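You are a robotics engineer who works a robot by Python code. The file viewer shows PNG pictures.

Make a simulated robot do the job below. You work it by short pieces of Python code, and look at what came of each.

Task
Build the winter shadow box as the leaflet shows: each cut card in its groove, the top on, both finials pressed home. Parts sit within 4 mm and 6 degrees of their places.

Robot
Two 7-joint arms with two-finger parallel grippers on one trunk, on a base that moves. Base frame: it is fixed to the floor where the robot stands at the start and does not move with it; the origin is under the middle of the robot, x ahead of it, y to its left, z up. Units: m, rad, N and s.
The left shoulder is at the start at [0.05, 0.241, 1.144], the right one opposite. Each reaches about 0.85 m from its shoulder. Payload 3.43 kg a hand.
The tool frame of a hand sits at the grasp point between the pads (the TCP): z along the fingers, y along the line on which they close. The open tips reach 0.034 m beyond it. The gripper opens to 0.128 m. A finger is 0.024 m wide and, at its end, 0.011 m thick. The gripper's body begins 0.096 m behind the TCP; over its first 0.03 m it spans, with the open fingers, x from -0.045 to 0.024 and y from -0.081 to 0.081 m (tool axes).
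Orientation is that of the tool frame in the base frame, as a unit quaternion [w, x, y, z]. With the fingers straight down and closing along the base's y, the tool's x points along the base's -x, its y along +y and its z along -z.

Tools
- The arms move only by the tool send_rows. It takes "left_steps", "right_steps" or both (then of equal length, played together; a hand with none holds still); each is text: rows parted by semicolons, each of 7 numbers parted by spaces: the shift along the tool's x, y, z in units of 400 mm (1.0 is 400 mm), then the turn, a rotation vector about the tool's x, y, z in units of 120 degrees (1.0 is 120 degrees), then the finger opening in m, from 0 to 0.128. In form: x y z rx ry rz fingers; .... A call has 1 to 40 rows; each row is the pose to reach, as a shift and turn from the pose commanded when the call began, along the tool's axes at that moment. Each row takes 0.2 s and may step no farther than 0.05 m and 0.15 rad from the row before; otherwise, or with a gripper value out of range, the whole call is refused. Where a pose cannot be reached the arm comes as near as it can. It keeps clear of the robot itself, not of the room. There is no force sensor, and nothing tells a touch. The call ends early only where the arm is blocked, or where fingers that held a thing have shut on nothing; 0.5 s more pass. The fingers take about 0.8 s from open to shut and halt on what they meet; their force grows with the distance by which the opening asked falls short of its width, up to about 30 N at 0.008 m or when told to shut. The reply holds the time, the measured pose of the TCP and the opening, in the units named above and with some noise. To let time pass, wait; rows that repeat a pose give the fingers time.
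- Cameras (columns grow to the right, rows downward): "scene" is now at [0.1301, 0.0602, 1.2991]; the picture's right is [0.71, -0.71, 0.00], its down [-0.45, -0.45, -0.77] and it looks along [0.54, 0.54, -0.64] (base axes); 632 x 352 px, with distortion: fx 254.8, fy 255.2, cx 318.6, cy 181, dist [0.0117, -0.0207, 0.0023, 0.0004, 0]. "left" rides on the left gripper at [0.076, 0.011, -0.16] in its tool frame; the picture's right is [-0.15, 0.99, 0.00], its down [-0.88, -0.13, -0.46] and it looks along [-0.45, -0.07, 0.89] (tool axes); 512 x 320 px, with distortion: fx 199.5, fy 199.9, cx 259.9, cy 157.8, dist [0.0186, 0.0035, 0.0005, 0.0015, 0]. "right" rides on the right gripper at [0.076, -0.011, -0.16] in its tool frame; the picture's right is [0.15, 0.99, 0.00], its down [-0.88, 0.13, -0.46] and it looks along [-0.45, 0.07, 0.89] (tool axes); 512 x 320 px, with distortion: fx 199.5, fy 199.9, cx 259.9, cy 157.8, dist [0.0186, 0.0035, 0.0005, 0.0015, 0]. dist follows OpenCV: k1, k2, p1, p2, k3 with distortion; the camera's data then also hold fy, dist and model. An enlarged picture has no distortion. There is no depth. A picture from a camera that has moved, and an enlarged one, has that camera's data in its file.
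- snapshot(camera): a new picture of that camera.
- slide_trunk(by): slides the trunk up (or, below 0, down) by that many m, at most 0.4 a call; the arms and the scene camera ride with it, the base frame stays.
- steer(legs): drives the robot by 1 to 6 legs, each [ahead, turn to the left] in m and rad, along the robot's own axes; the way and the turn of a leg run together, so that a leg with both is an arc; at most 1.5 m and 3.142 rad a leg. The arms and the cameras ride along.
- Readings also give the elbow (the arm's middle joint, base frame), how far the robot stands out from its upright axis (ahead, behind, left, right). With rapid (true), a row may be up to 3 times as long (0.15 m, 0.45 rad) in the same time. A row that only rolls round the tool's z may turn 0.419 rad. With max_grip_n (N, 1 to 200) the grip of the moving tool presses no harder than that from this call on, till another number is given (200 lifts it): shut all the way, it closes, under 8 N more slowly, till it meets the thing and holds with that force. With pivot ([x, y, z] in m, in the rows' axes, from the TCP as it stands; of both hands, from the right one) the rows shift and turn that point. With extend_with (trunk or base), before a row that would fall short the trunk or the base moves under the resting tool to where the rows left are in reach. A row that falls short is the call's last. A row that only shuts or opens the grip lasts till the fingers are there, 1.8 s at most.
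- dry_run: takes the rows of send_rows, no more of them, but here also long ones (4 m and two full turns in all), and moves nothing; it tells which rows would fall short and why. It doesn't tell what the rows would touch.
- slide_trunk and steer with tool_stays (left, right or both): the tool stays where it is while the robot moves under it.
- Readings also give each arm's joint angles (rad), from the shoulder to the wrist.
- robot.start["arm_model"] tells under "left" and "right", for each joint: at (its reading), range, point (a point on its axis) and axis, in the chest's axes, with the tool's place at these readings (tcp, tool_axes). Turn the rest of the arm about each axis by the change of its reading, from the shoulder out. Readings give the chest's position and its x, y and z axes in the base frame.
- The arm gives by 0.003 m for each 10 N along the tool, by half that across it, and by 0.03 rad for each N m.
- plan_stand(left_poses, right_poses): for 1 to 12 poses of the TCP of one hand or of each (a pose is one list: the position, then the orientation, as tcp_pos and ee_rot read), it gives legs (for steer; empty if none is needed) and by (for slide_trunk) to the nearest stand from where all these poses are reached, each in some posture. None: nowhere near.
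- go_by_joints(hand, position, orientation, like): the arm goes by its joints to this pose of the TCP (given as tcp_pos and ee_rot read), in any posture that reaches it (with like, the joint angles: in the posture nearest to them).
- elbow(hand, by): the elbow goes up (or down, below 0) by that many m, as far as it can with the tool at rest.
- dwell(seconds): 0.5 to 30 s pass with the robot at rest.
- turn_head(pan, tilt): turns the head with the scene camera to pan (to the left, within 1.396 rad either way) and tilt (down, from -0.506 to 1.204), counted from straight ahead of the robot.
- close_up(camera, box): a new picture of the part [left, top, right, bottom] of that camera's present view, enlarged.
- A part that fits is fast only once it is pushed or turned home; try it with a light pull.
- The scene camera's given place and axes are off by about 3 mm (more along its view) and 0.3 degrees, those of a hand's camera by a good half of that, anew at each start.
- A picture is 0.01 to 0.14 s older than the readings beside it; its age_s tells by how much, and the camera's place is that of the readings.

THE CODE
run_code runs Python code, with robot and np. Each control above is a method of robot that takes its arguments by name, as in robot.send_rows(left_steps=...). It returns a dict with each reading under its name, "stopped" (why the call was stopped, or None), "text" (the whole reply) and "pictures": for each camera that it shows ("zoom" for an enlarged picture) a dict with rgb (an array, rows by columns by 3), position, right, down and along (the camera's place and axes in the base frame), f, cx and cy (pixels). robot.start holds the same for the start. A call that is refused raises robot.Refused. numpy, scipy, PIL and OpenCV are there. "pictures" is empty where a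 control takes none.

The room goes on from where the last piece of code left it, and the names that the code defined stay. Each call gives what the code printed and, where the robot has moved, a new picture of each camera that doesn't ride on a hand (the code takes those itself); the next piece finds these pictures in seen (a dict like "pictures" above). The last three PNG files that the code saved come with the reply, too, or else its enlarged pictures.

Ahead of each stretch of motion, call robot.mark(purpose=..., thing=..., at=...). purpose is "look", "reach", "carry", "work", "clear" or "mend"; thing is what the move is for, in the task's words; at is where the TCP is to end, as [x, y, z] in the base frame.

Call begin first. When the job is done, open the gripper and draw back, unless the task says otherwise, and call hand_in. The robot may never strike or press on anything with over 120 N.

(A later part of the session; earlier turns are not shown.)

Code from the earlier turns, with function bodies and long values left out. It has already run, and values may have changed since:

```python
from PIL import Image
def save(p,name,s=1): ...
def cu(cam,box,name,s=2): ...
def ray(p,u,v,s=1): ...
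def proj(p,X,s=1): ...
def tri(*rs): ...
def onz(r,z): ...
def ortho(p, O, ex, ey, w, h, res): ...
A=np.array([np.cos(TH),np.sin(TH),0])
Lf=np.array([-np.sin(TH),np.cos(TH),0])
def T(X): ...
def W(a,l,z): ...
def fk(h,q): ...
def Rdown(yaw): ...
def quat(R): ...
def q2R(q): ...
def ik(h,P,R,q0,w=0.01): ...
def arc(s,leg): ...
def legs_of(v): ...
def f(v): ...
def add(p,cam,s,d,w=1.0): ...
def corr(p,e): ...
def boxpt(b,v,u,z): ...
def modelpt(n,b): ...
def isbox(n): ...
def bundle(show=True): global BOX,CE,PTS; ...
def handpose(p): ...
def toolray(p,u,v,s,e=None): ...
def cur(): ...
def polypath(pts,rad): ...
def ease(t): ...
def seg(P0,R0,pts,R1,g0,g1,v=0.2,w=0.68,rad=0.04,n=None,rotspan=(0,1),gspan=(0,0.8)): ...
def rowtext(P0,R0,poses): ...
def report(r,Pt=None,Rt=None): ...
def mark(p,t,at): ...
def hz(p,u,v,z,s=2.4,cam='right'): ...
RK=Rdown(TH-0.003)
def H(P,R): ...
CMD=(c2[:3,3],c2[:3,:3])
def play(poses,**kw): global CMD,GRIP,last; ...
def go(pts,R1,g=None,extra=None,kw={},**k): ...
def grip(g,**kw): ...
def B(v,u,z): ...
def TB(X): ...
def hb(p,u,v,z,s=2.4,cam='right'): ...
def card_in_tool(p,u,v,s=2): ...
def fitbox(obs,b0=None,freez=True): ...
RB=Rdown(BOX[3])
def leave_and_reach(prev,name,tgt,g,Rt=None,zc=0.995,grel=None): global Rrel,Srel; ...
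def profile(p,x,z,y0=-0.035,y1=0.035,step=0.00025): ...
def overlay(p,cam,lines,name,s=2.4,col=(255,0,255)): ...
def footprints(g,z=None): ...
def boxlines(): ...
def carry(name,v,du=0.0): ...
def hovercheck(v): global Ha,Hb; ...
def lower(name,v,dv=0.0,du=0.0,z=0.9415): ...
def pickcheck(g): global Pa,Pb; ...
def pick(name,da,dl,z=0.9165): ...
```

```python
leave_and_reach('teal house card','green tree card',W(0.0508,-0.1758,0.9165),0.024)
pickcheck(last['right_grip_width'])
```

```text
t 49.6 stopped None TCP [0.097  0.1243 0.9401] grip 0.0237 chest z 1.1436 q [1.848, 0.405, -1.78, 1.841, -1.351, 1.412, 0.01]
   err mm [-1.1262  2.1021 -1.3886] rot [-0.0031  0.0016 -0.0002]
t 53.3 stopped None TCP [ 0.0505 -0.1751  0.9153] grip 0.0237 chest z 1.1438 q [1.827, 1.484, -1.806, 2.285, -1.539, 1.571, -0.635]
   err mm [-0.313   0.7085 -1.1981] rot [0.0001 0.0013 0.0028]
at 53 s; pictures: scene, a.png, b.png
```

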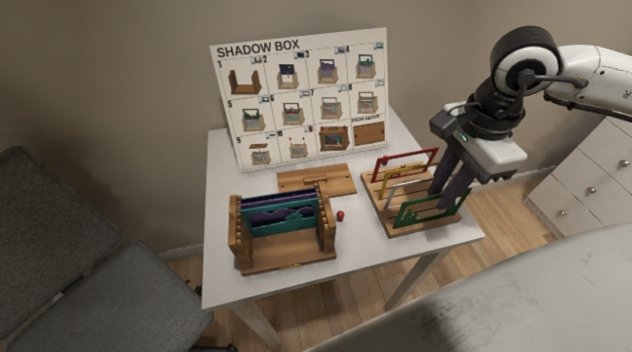

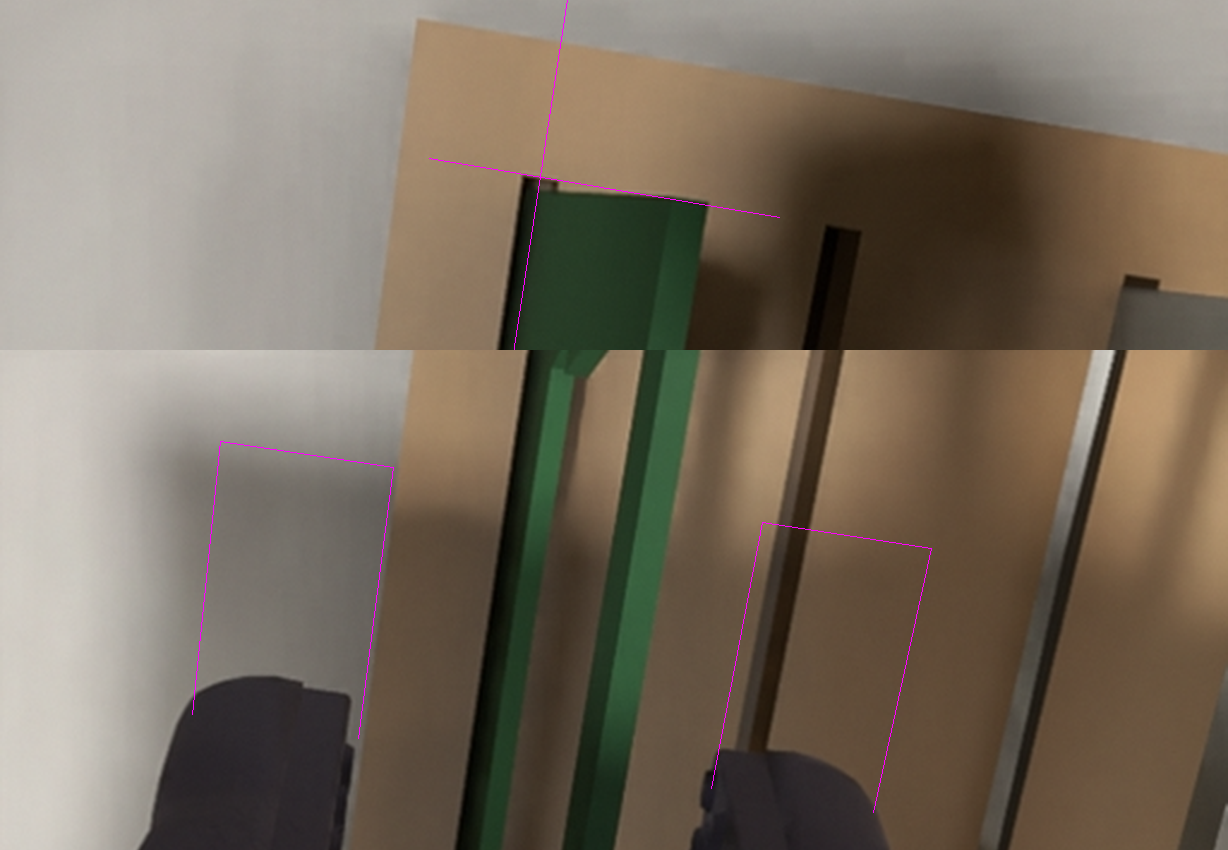

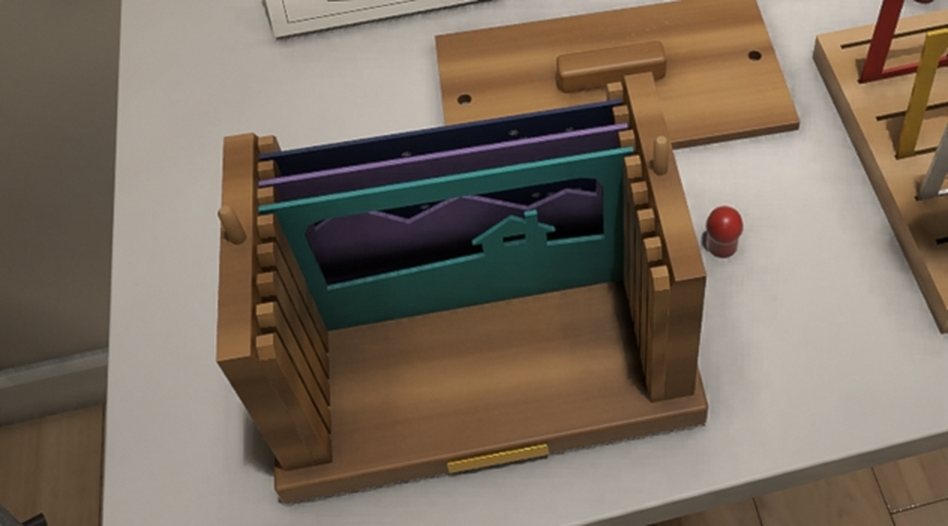

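```python
def carry(name,v,du=0.0):
    tgt=B(v+0.0004,0.0003+du,1.047)
    p1=CMD[0].copy(); p1[2]=1.085; p2=tgt.copy(); p2[2]=1.085
    mark('carry',name,B(v,0,0.941))
    go([p1,p2,tgt],RB,v=0.2,rad=[(0.10,0.10),(0.07,0.02)],rotspan=(0.3,0.88))
r=grip(0.0)
if r['right_grip_width']>0.0004:
    carry('green tree card',0.0,-0.0011); hovercheck(0.0)
```

```text
t 54.0 stopped None TCP [ 0.0504 -0.1751  0.9153] grip 0.0009 chest z 1.1438 q [1.827, 1.484, -1.806, 2.285, -1.539, 1.571, -0.635]
   err mm [-0.432   0.6613 -1.2001] rot [0.0001 0.0013 0.0028]
t 57.9 stopped None TCP [0.0858 0.1223 1.0464] grip 0.0009 chest z 1.1439 q [2.042, 0.407, -1.674, 1.785, -1.129, 1.566, -0.026]
   err mm [ 0.237  -1.3835 -0.6204] rot [0.0023 0.0013 0.0012]
bottom corners [array([0.0005, 0.073 , 0.9161]), array([ 0.0003, -0.077 ,  0.9159])] TCP [ 0.0007 -0.0022  1.0464]
at 58 s; pictures: scene, a.png, b.png
```

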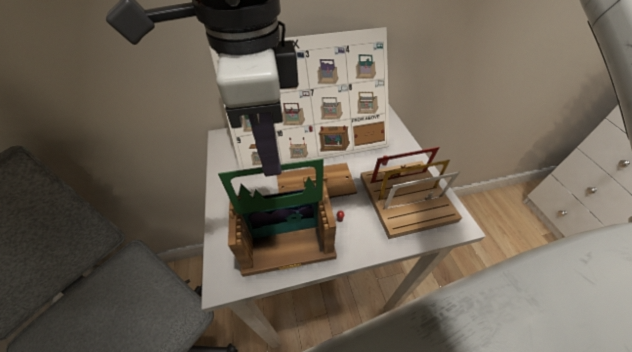

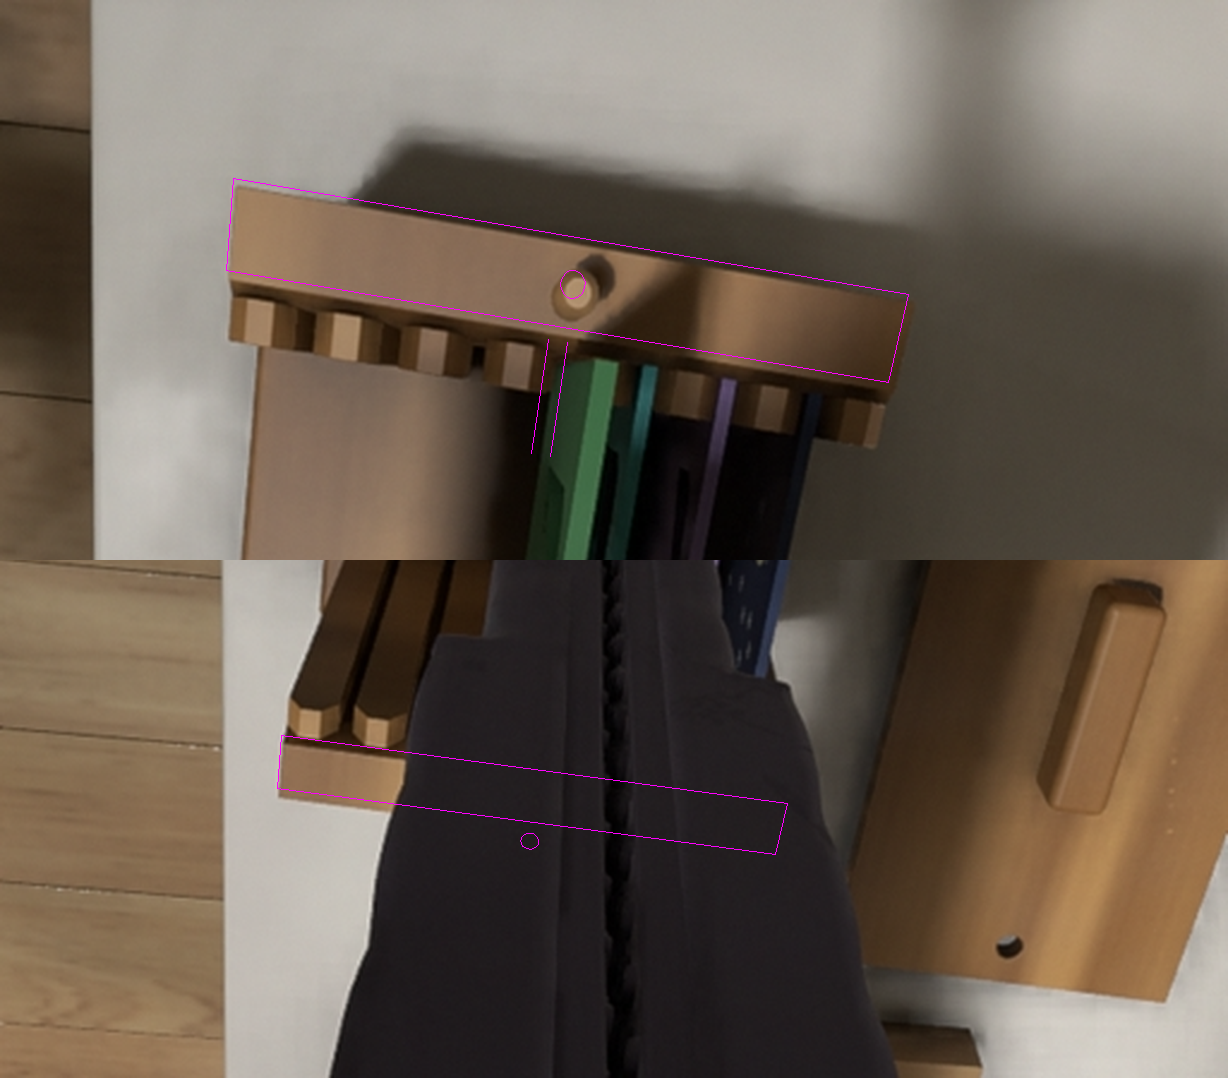

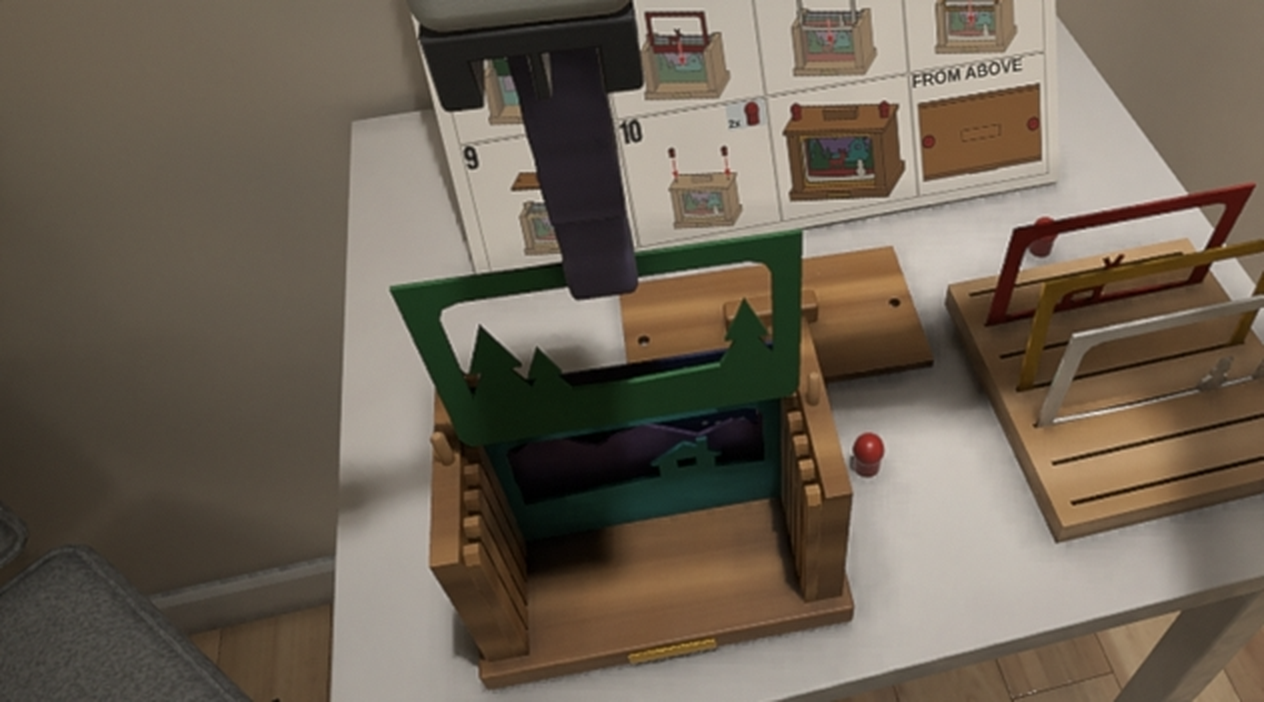

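```python
lower('green tree card',0.0,-0.0001,0.0003)
```

```text
t 60.6 stopped None TCP [0.0852 0.1251 0.94  ] grip 0.0009 chest z 1.144 q [1.887, 0.398, -1.817, 1.878, -1.323, 1.372, 0.037]
   err mm [-0.2709  1.1906 -1.4817] rot [ 0.0002  0.0024 -0.0001]
[-0.      0.0007  0.94  ]
at 61 s; pictures: scene, a.png, b.png
```

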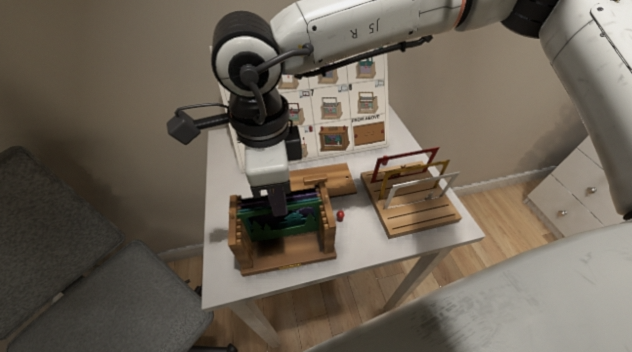

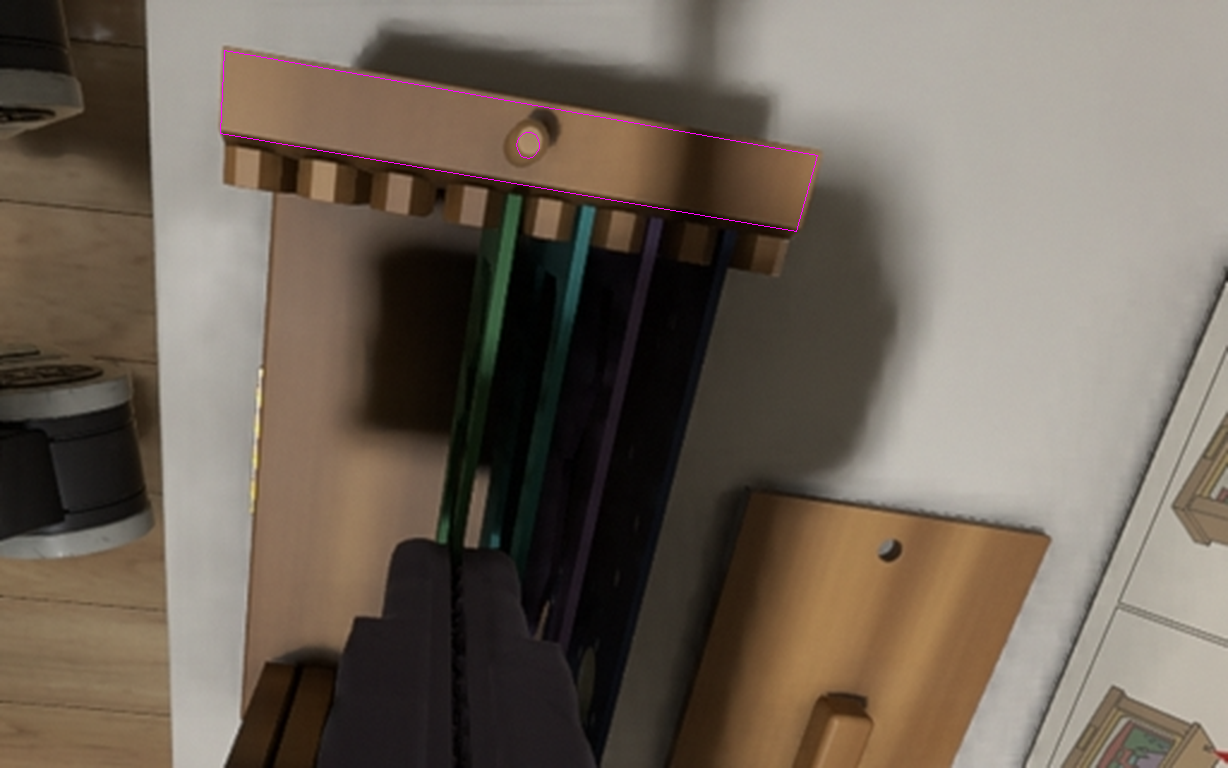

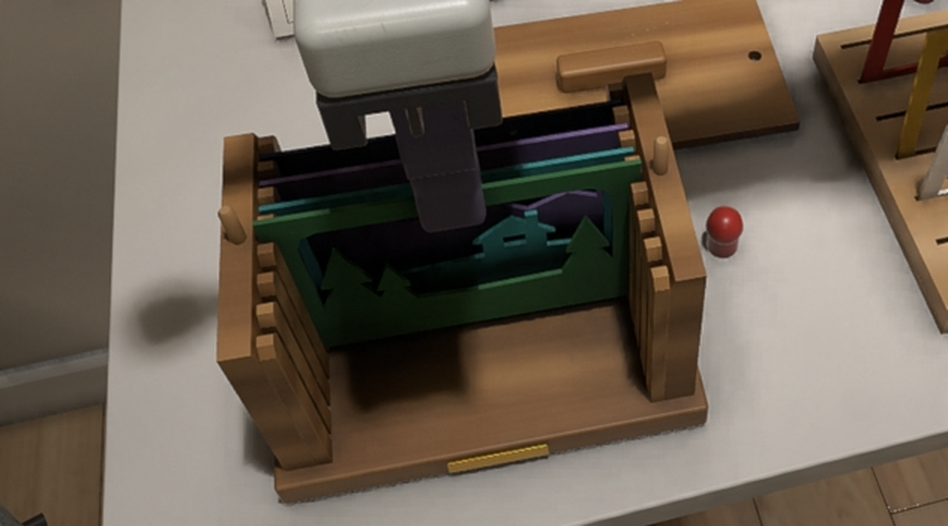

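```python
leave_and_reach('green tree card','red deer card',W(0.1810,-0.1758,0.9165),0.024)
pickcheck(last['right_grip_width'])
```

```text
t 61.1 stopped None TCP [0.0851 0.1251 0.9399] grip 0.024 chest z 1.144 q [1.887, 0.398, -1.817, 1.878, -1.325, 1.372, 0.037]
   err mm [-0.3088  1.104  -1.5842] rot [ 0.0003  0.0024 -0.0002]
t 64.6 stopped None TCP [ 0.1802 -0.1753  0.9143] grip 0.024 chest z 1.1444 q [1.841, 1.148, -1.888, 1.772, -1.478, 1.485, -0.834]
   err mm [-0.7661  0.5214 -2.2441] rot [ 0.0031 -0.0012  0.0002]
at 65 s; pictures: scene, a.png, b.png
```

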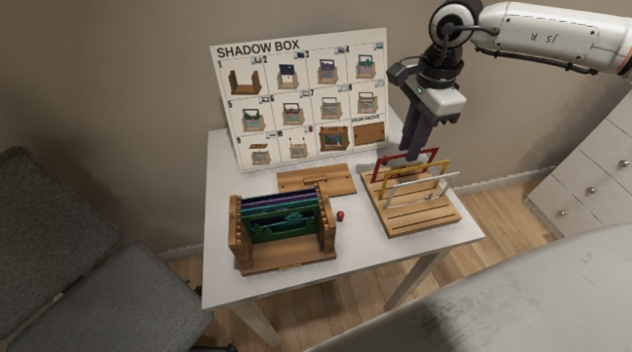

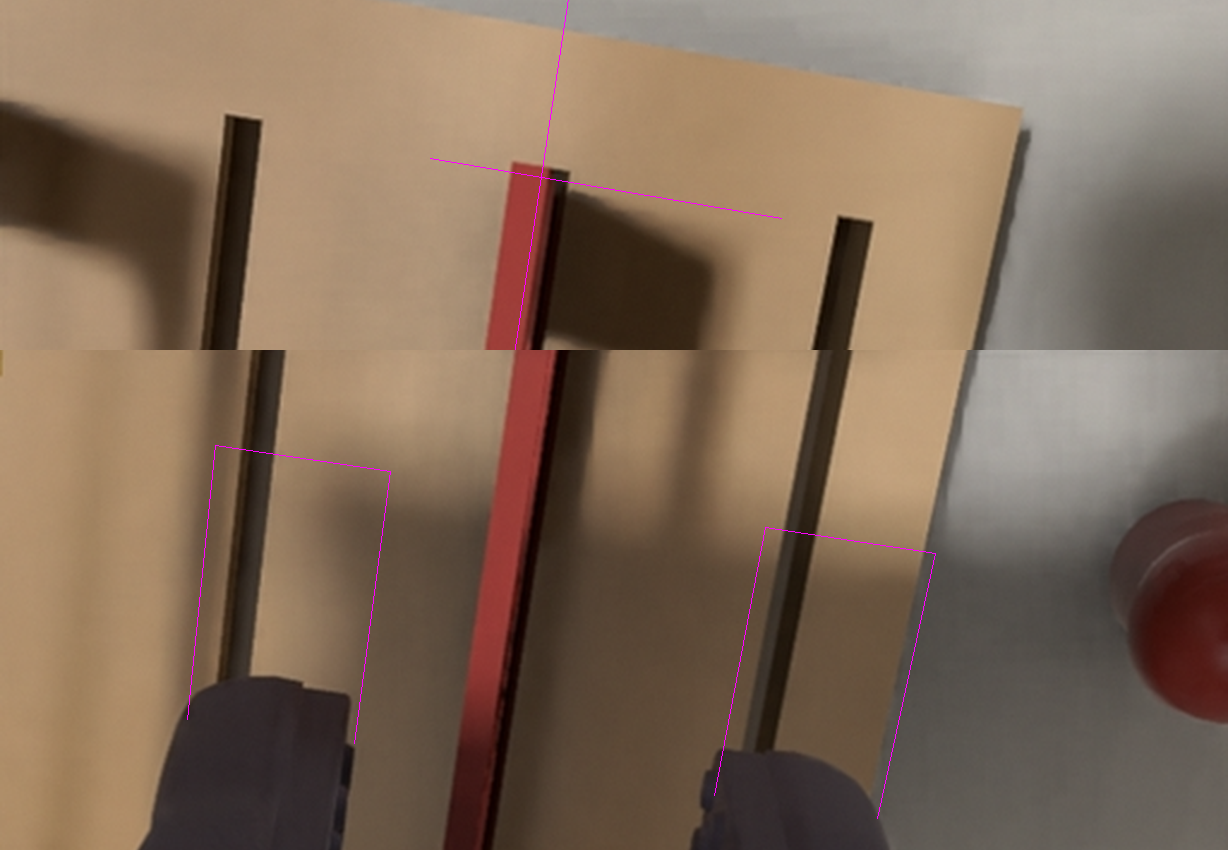

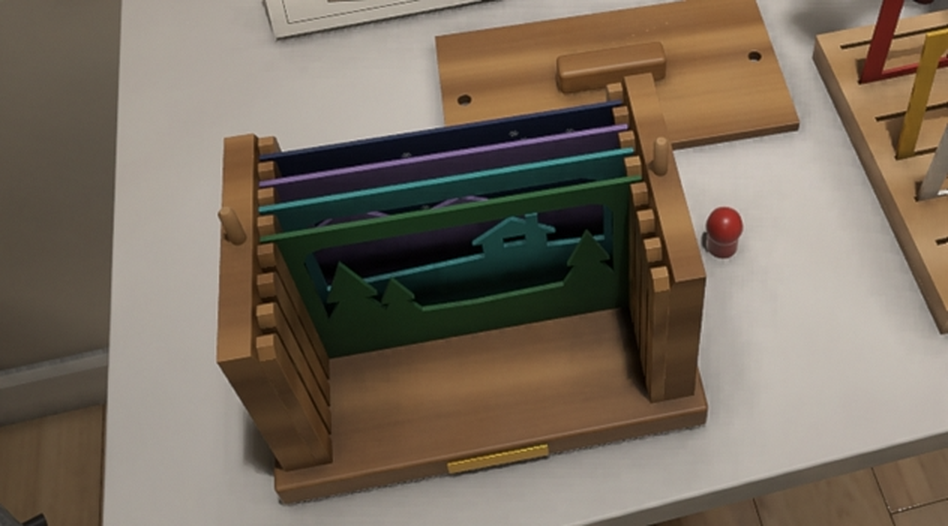

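```python
Fin2v=robot.close_up(camera='right',box=[270,90,355,143])['pictures']['zoom']
r=grip(0.0)
if r['right_grip_width']>0.0004:
    carry('red deer card',-0.013,-0.0016); hovercheck(-0.013)
```

```text
t 65.8 stopped None TCP [ 0.1803 -0.1753  0.9143] grip 0.001 chest z 1.1444 q [1.841, 1.148, -1.888, 1.772, -1.478, 1.485, -0.834]
   err mm [-0.664   0.5274 -2.2403] rot [ 0.0027 -0.0012 -0.0001]
t 69.9 stopped None TCP [0.0714 0.1235 1.0457] grip 0.001 chest z 1.1446 q [2.096, 0.401, -1.719, 1.827, -1.089, 1.518, -0.005]
   err mm [-1.1046 -0.3517 -1.3032] rot [ 0.0002  0.     -0.0004]
bottom corners [array([-0.0137,  0.0733,  0.9153]), array([-0.0137, -0.0767,  0.9153])] TCP [-0.0137 -0.0017  1.0457]
at 70 s; pictures: scene, a.png, b.png
```

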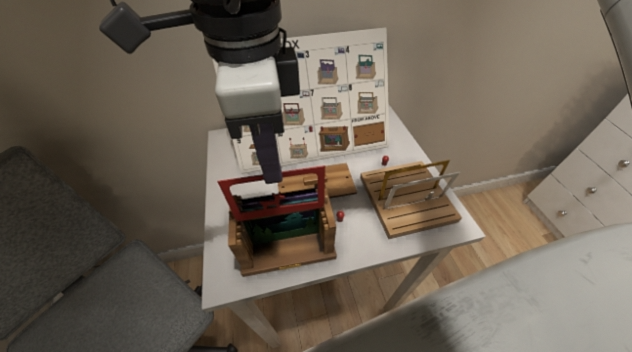

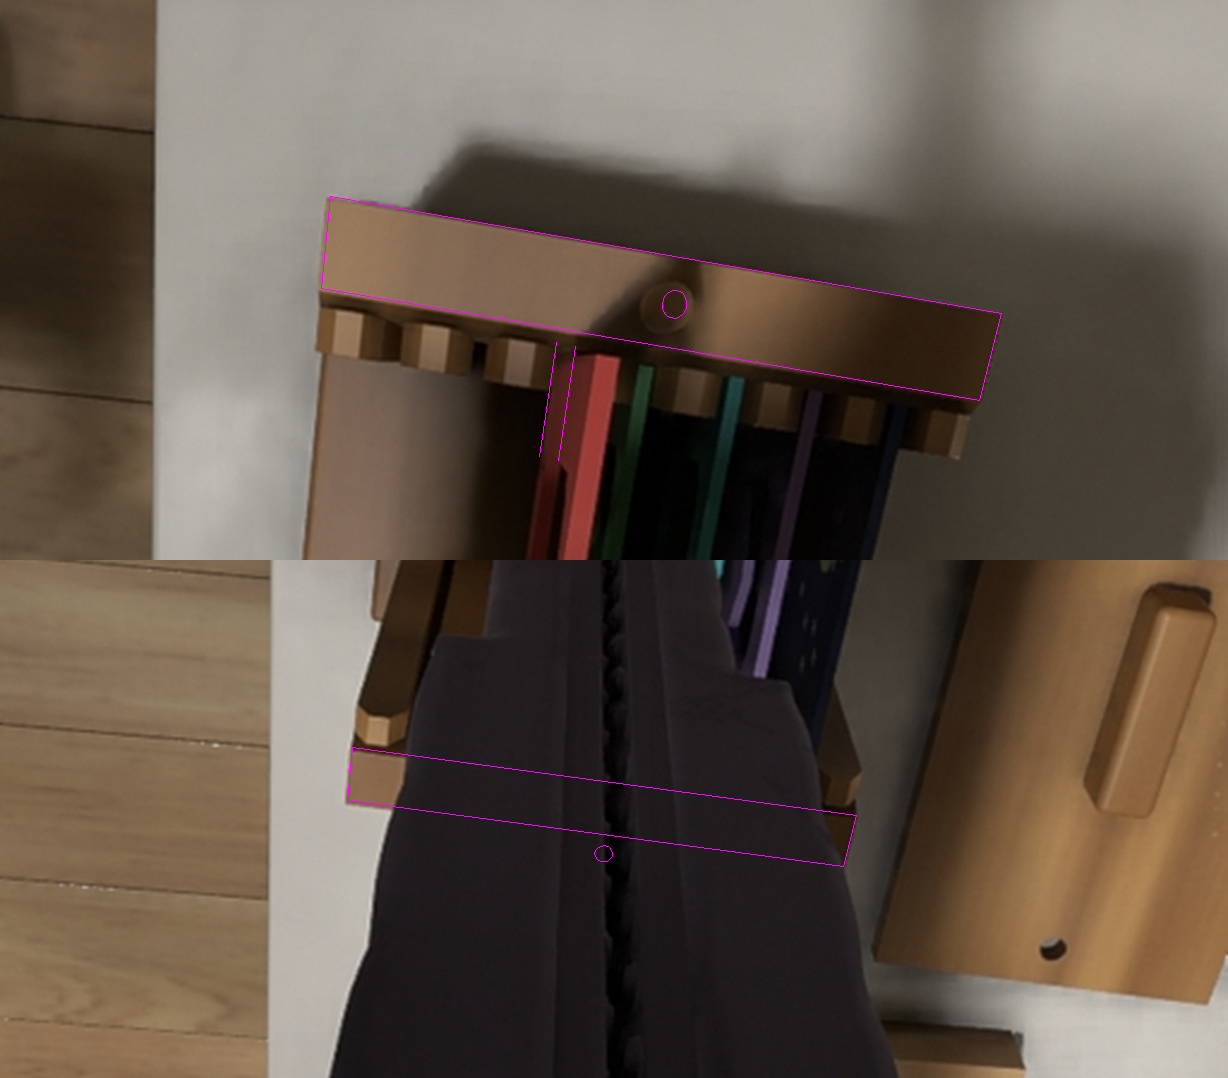

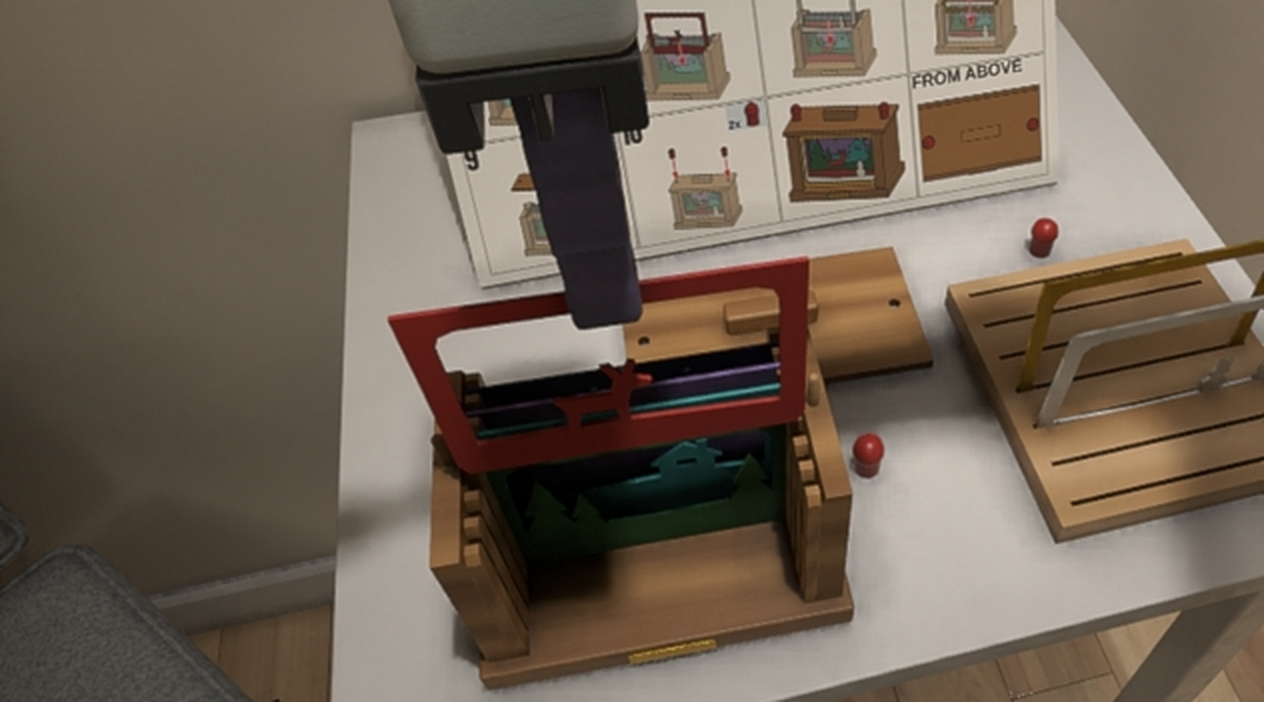

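```python
lower('red deer card',-0.013,0.0002,0.0003)
```

```text
t 72.4 stopped None TCP [0.0734 0.1242 0.941 ] grip 0.001 chest z 1.1434 q [1.941, 0.387, -1.862, 1.922, -1.292, 1.326, 0.068]
   err mm [ 0.6218  0.038  -0.5287] rot [-0.0015  0.0006 -0.0006]
[-0.0118 -0.0009  0.941 ]
at 72 s; pictures: scene, a.png, b.png
```

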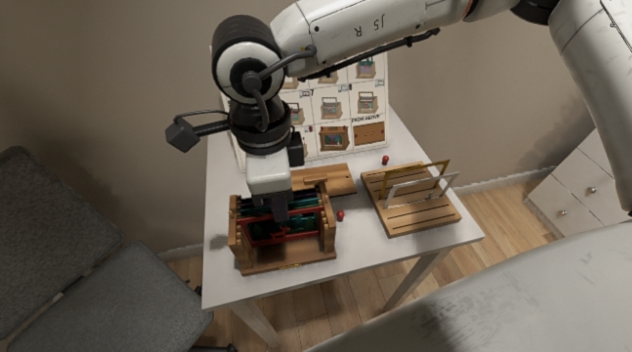

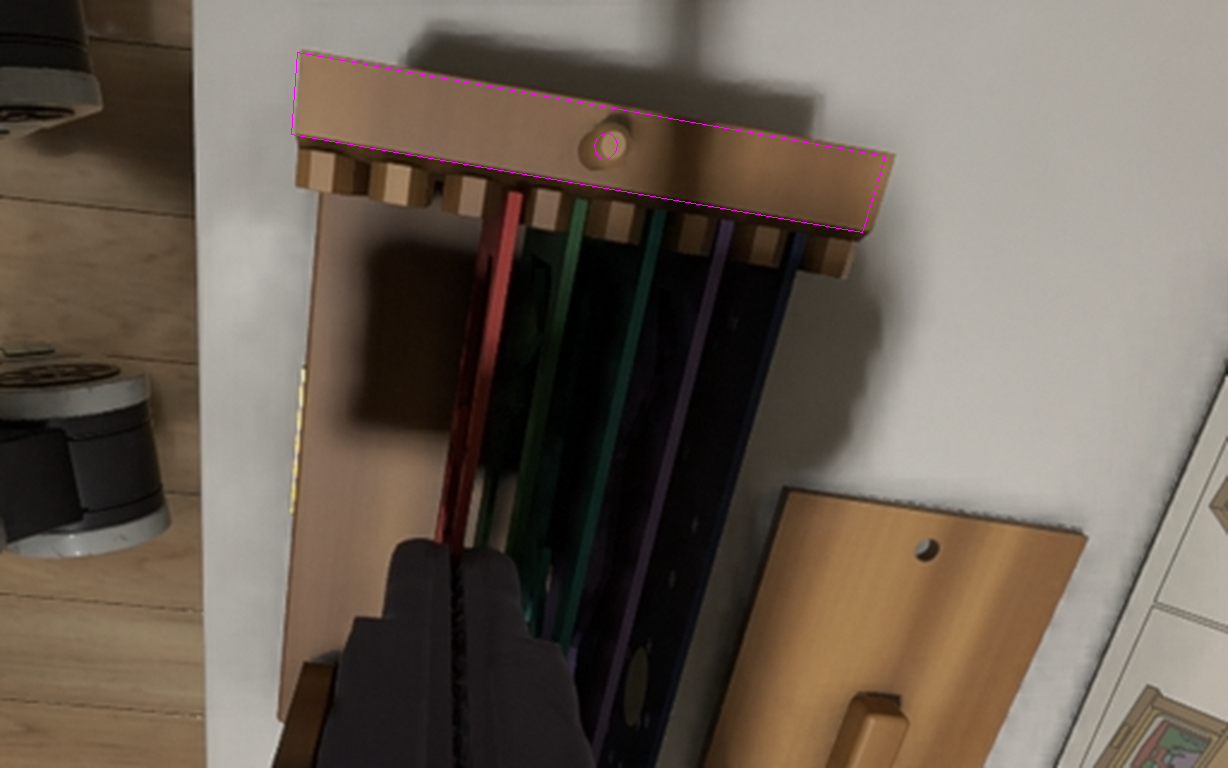

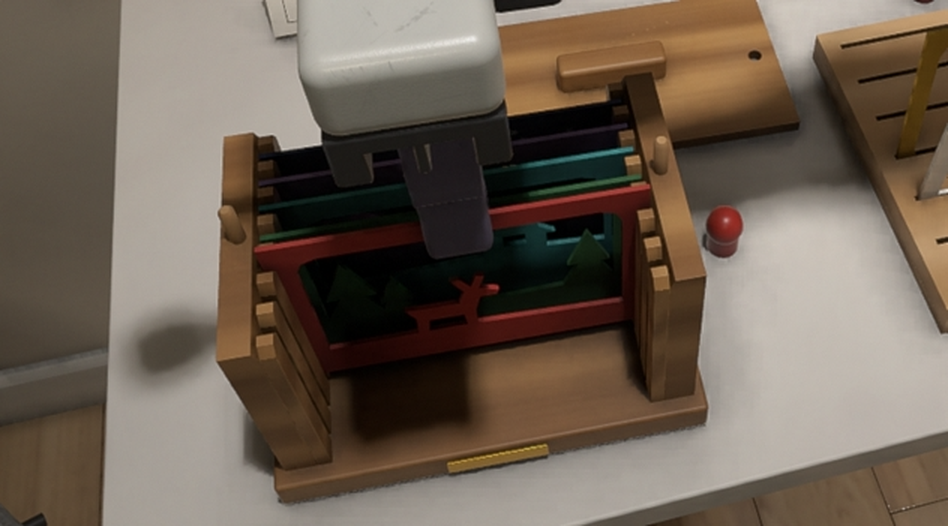

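```python
leave_and_reach('red deer card','white snowman card',W(0.1030,-0.1757,0.9167),0.024)
pickcheck(last['right_grip_width'])
```

```text
t 73.2 stopped None TCP [0.0732 0.1242 0.9411] grip 0.0238 chest z 1.1435 q [1.941, 0.387, -1.862, 1.923, -1.292, 1.326, 0.068]
   err mm [ 0.4154  0.0593 -0.445 ] rot [-0.0014  0.0008 -0.0008]
t 76.9 stopped None TCP [ 0.102  -0.1768  0.9152] grip 0.0238 chest z 1.1437 q [1.944, 1.339, -1.96, 2.091, -1.511, 1.51, -0.698]
   err mm [-0.9771 -1.1062 -1.4542] rot [ 0.0001 -0.0019  0.0039]
at 77 s; pictures: scene, a.png, b.png
```

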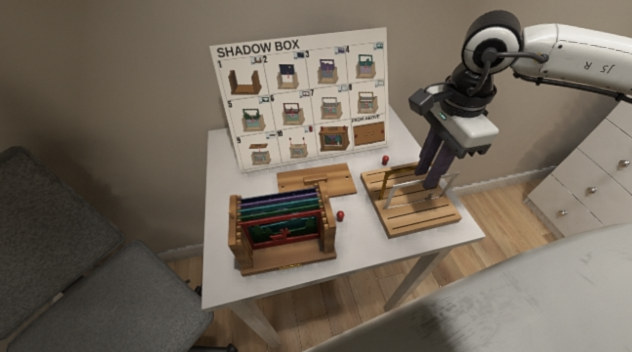

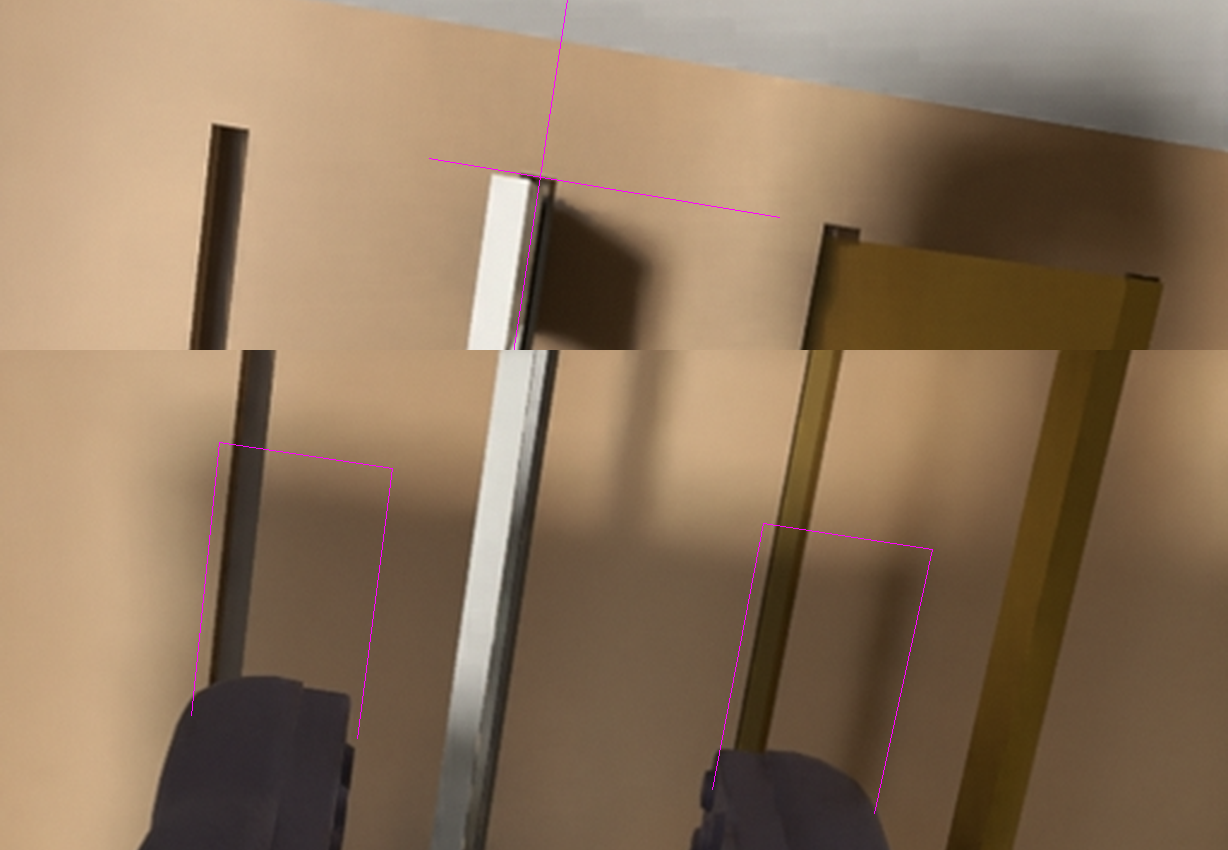

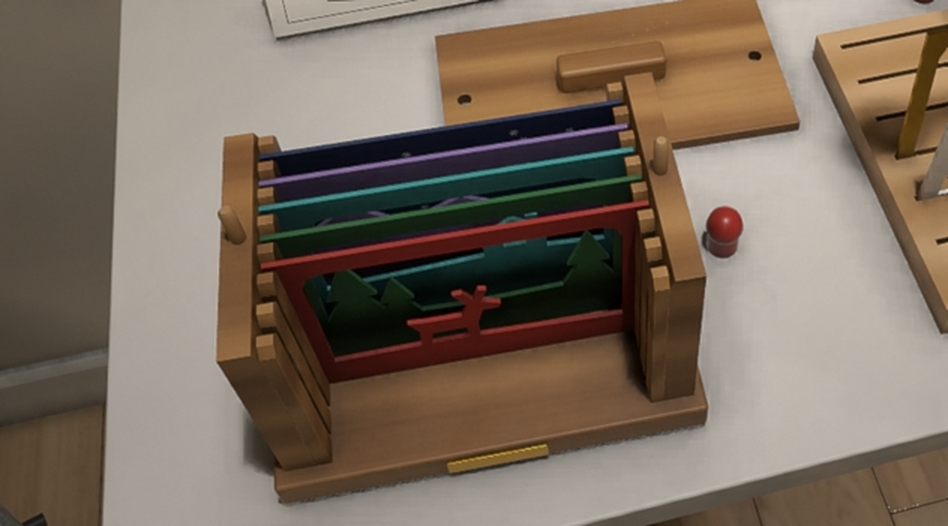

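```python
r=grip(0.0)
if r['right_grip_width']>0.0004:
    carry('white snowman card',-0.026,-0.0005); hovercheck(-0.026)
```

```text
t 77.4 stopped None TCP [ 0.102  -0.1768  0.9151] grip 0.0011 chest z 1.1437 q [1.944, 1.339, -1.96, 2.091, -1.513, 1.51, -0.698]
   err mm [-0.9849 -1.098  -1.5587] rot [ 0.0001 -0.0019  0.004 ]
t 81.5 stopped None TCP [0.0593 0.1247 1.0434] grip 0.0011 chest z 1.1438 q [2.145, 0.396, -1.752, 1.871, -1.054, 1.473, 0.017]
   err mm [-0.3274 -1.0606 -3.5516] rot [-0.0045  0.0027  0.0009]
bottom corners [array([-0.0252,  0.0741,  0.9133]), array([-0.0253, -0.0759,  0.9128])] TCP [-0.0259 -0.0013  1.0434]
at 82 s; pictures: scene, a.png, b.png
```

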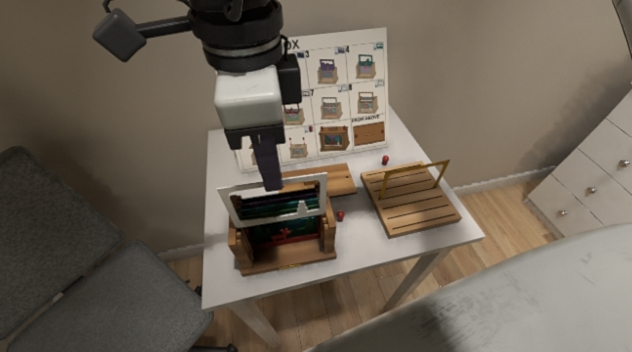

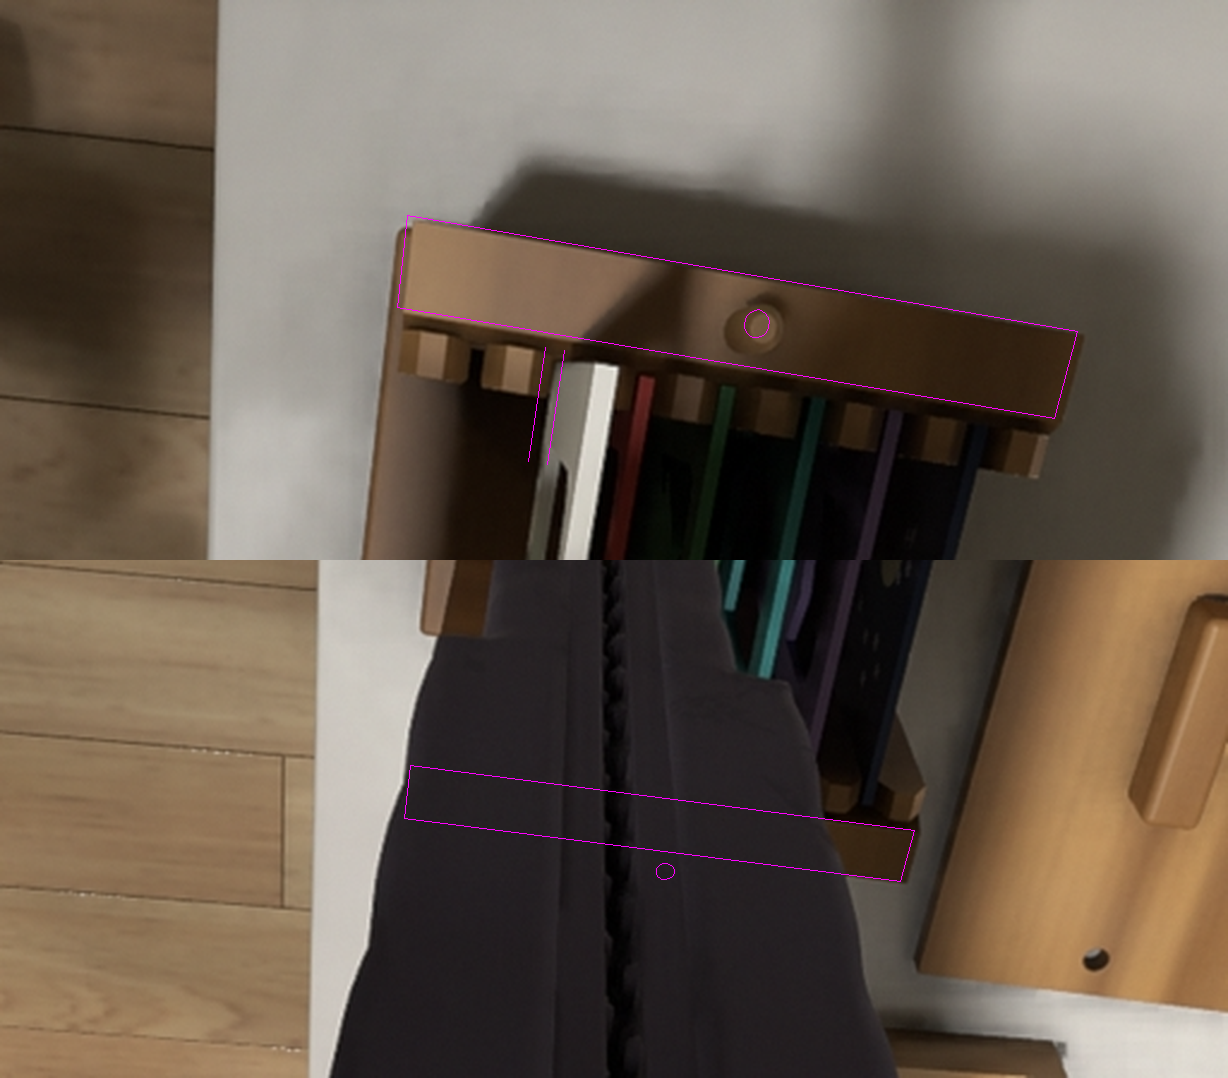

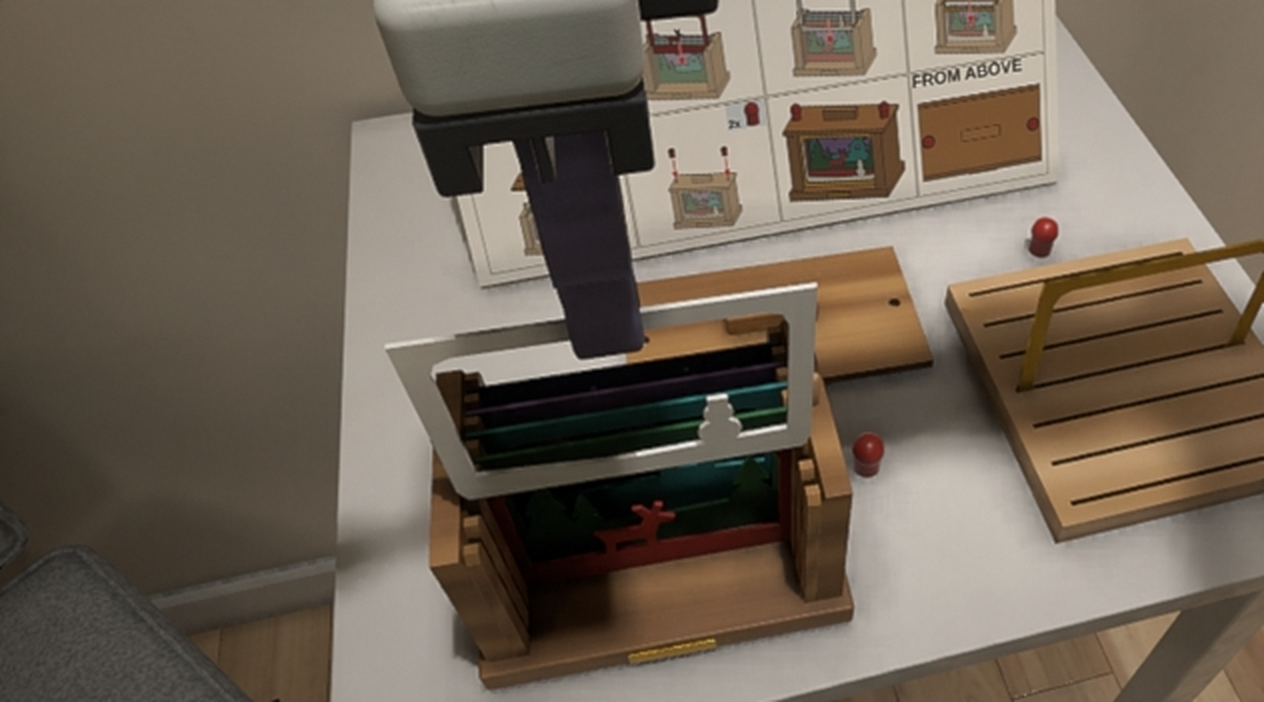

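```python
lower('white snowman card',-0.026,0.0,0.0002,z=0.9425)
```

```text
t 84.0 stopped None TCP [0.0605 0.1258 0.9415] grip 0.0011 chest z 1.1435 q [1.997, 0.367, -1.904, 1.962, -1.26, 1.272, 0.101]
   err mm [ 0.8834 -0.1514 -1.0256] rot [-0.0032  0.0008 -0.0006]
[-0.0247 -0.0001  0.9415]
at 84 s; pictures: scene, a.png, b.png
```

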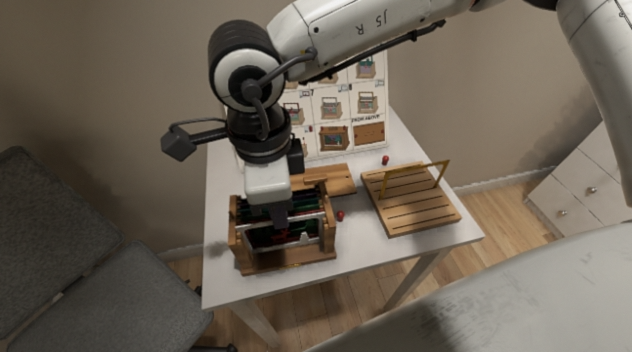

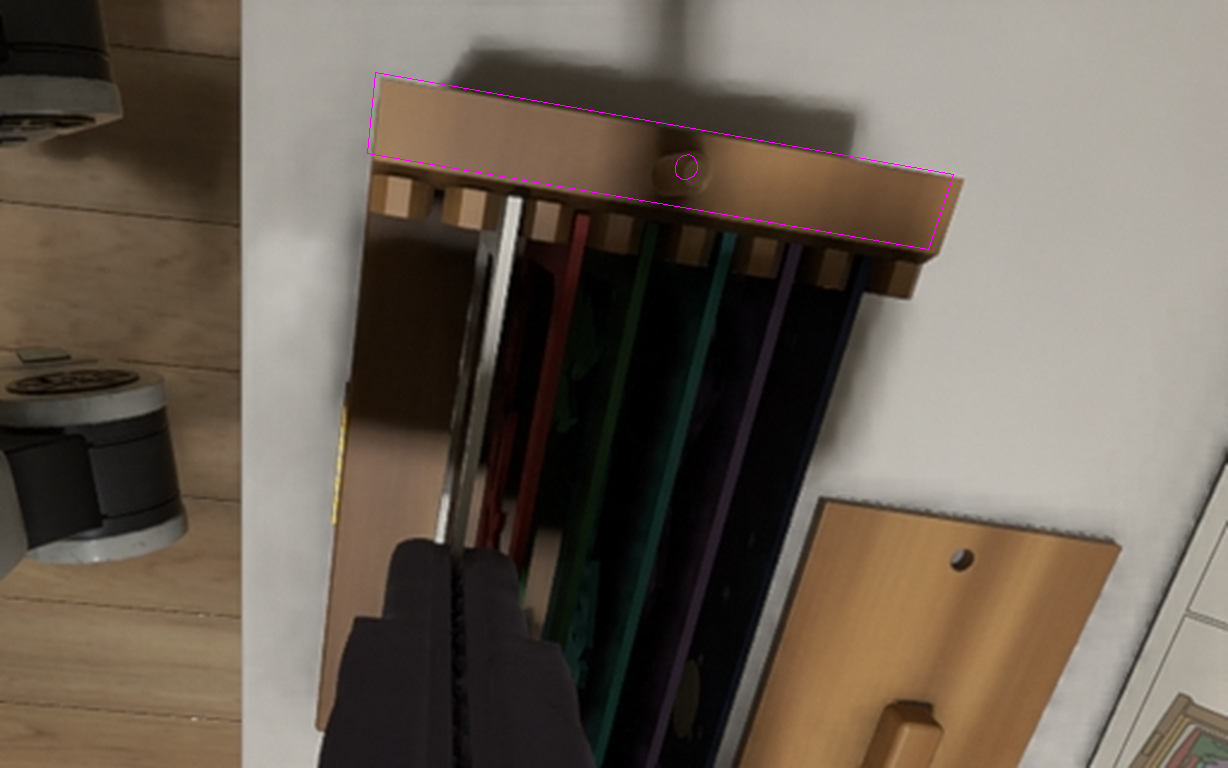

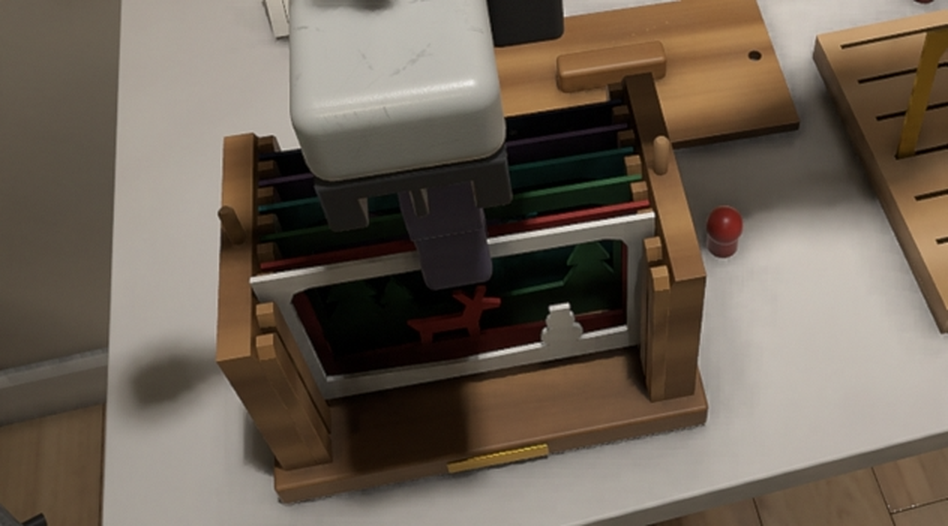

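```python
leave_and_reach('white snowman card','gold frame card',W(0.1290,-0.1758,0.9167),0.024)
pickcheck(last['right_grip_width'])
```

```text
t 85.0 stopped None TCP [0.0605 0.1257 0.9414] grip 0.0242 chest z 1.1435 q [1.997, 0.367, -1.904, 1.962, -1.26, 1.272, 0.101]
   err mm [ 0.9033 -0.2243 -1.0549] rot [-0.003   0.0012 -0.0005]
t 88.5 stopped None TCP [ 0.1289 -0.1745  0.916 ] grip 0.0242 chest z 1.1449 q [2.002, 1.264, -2.046, 1.988, -1.48, 1.464, -0.749]
   err mm [-0.0569  1.2986 -0.6798] rot [ 0.0005  0.001  -0.0013]
at 89 s; pictures: scene, a.png, b.png
```

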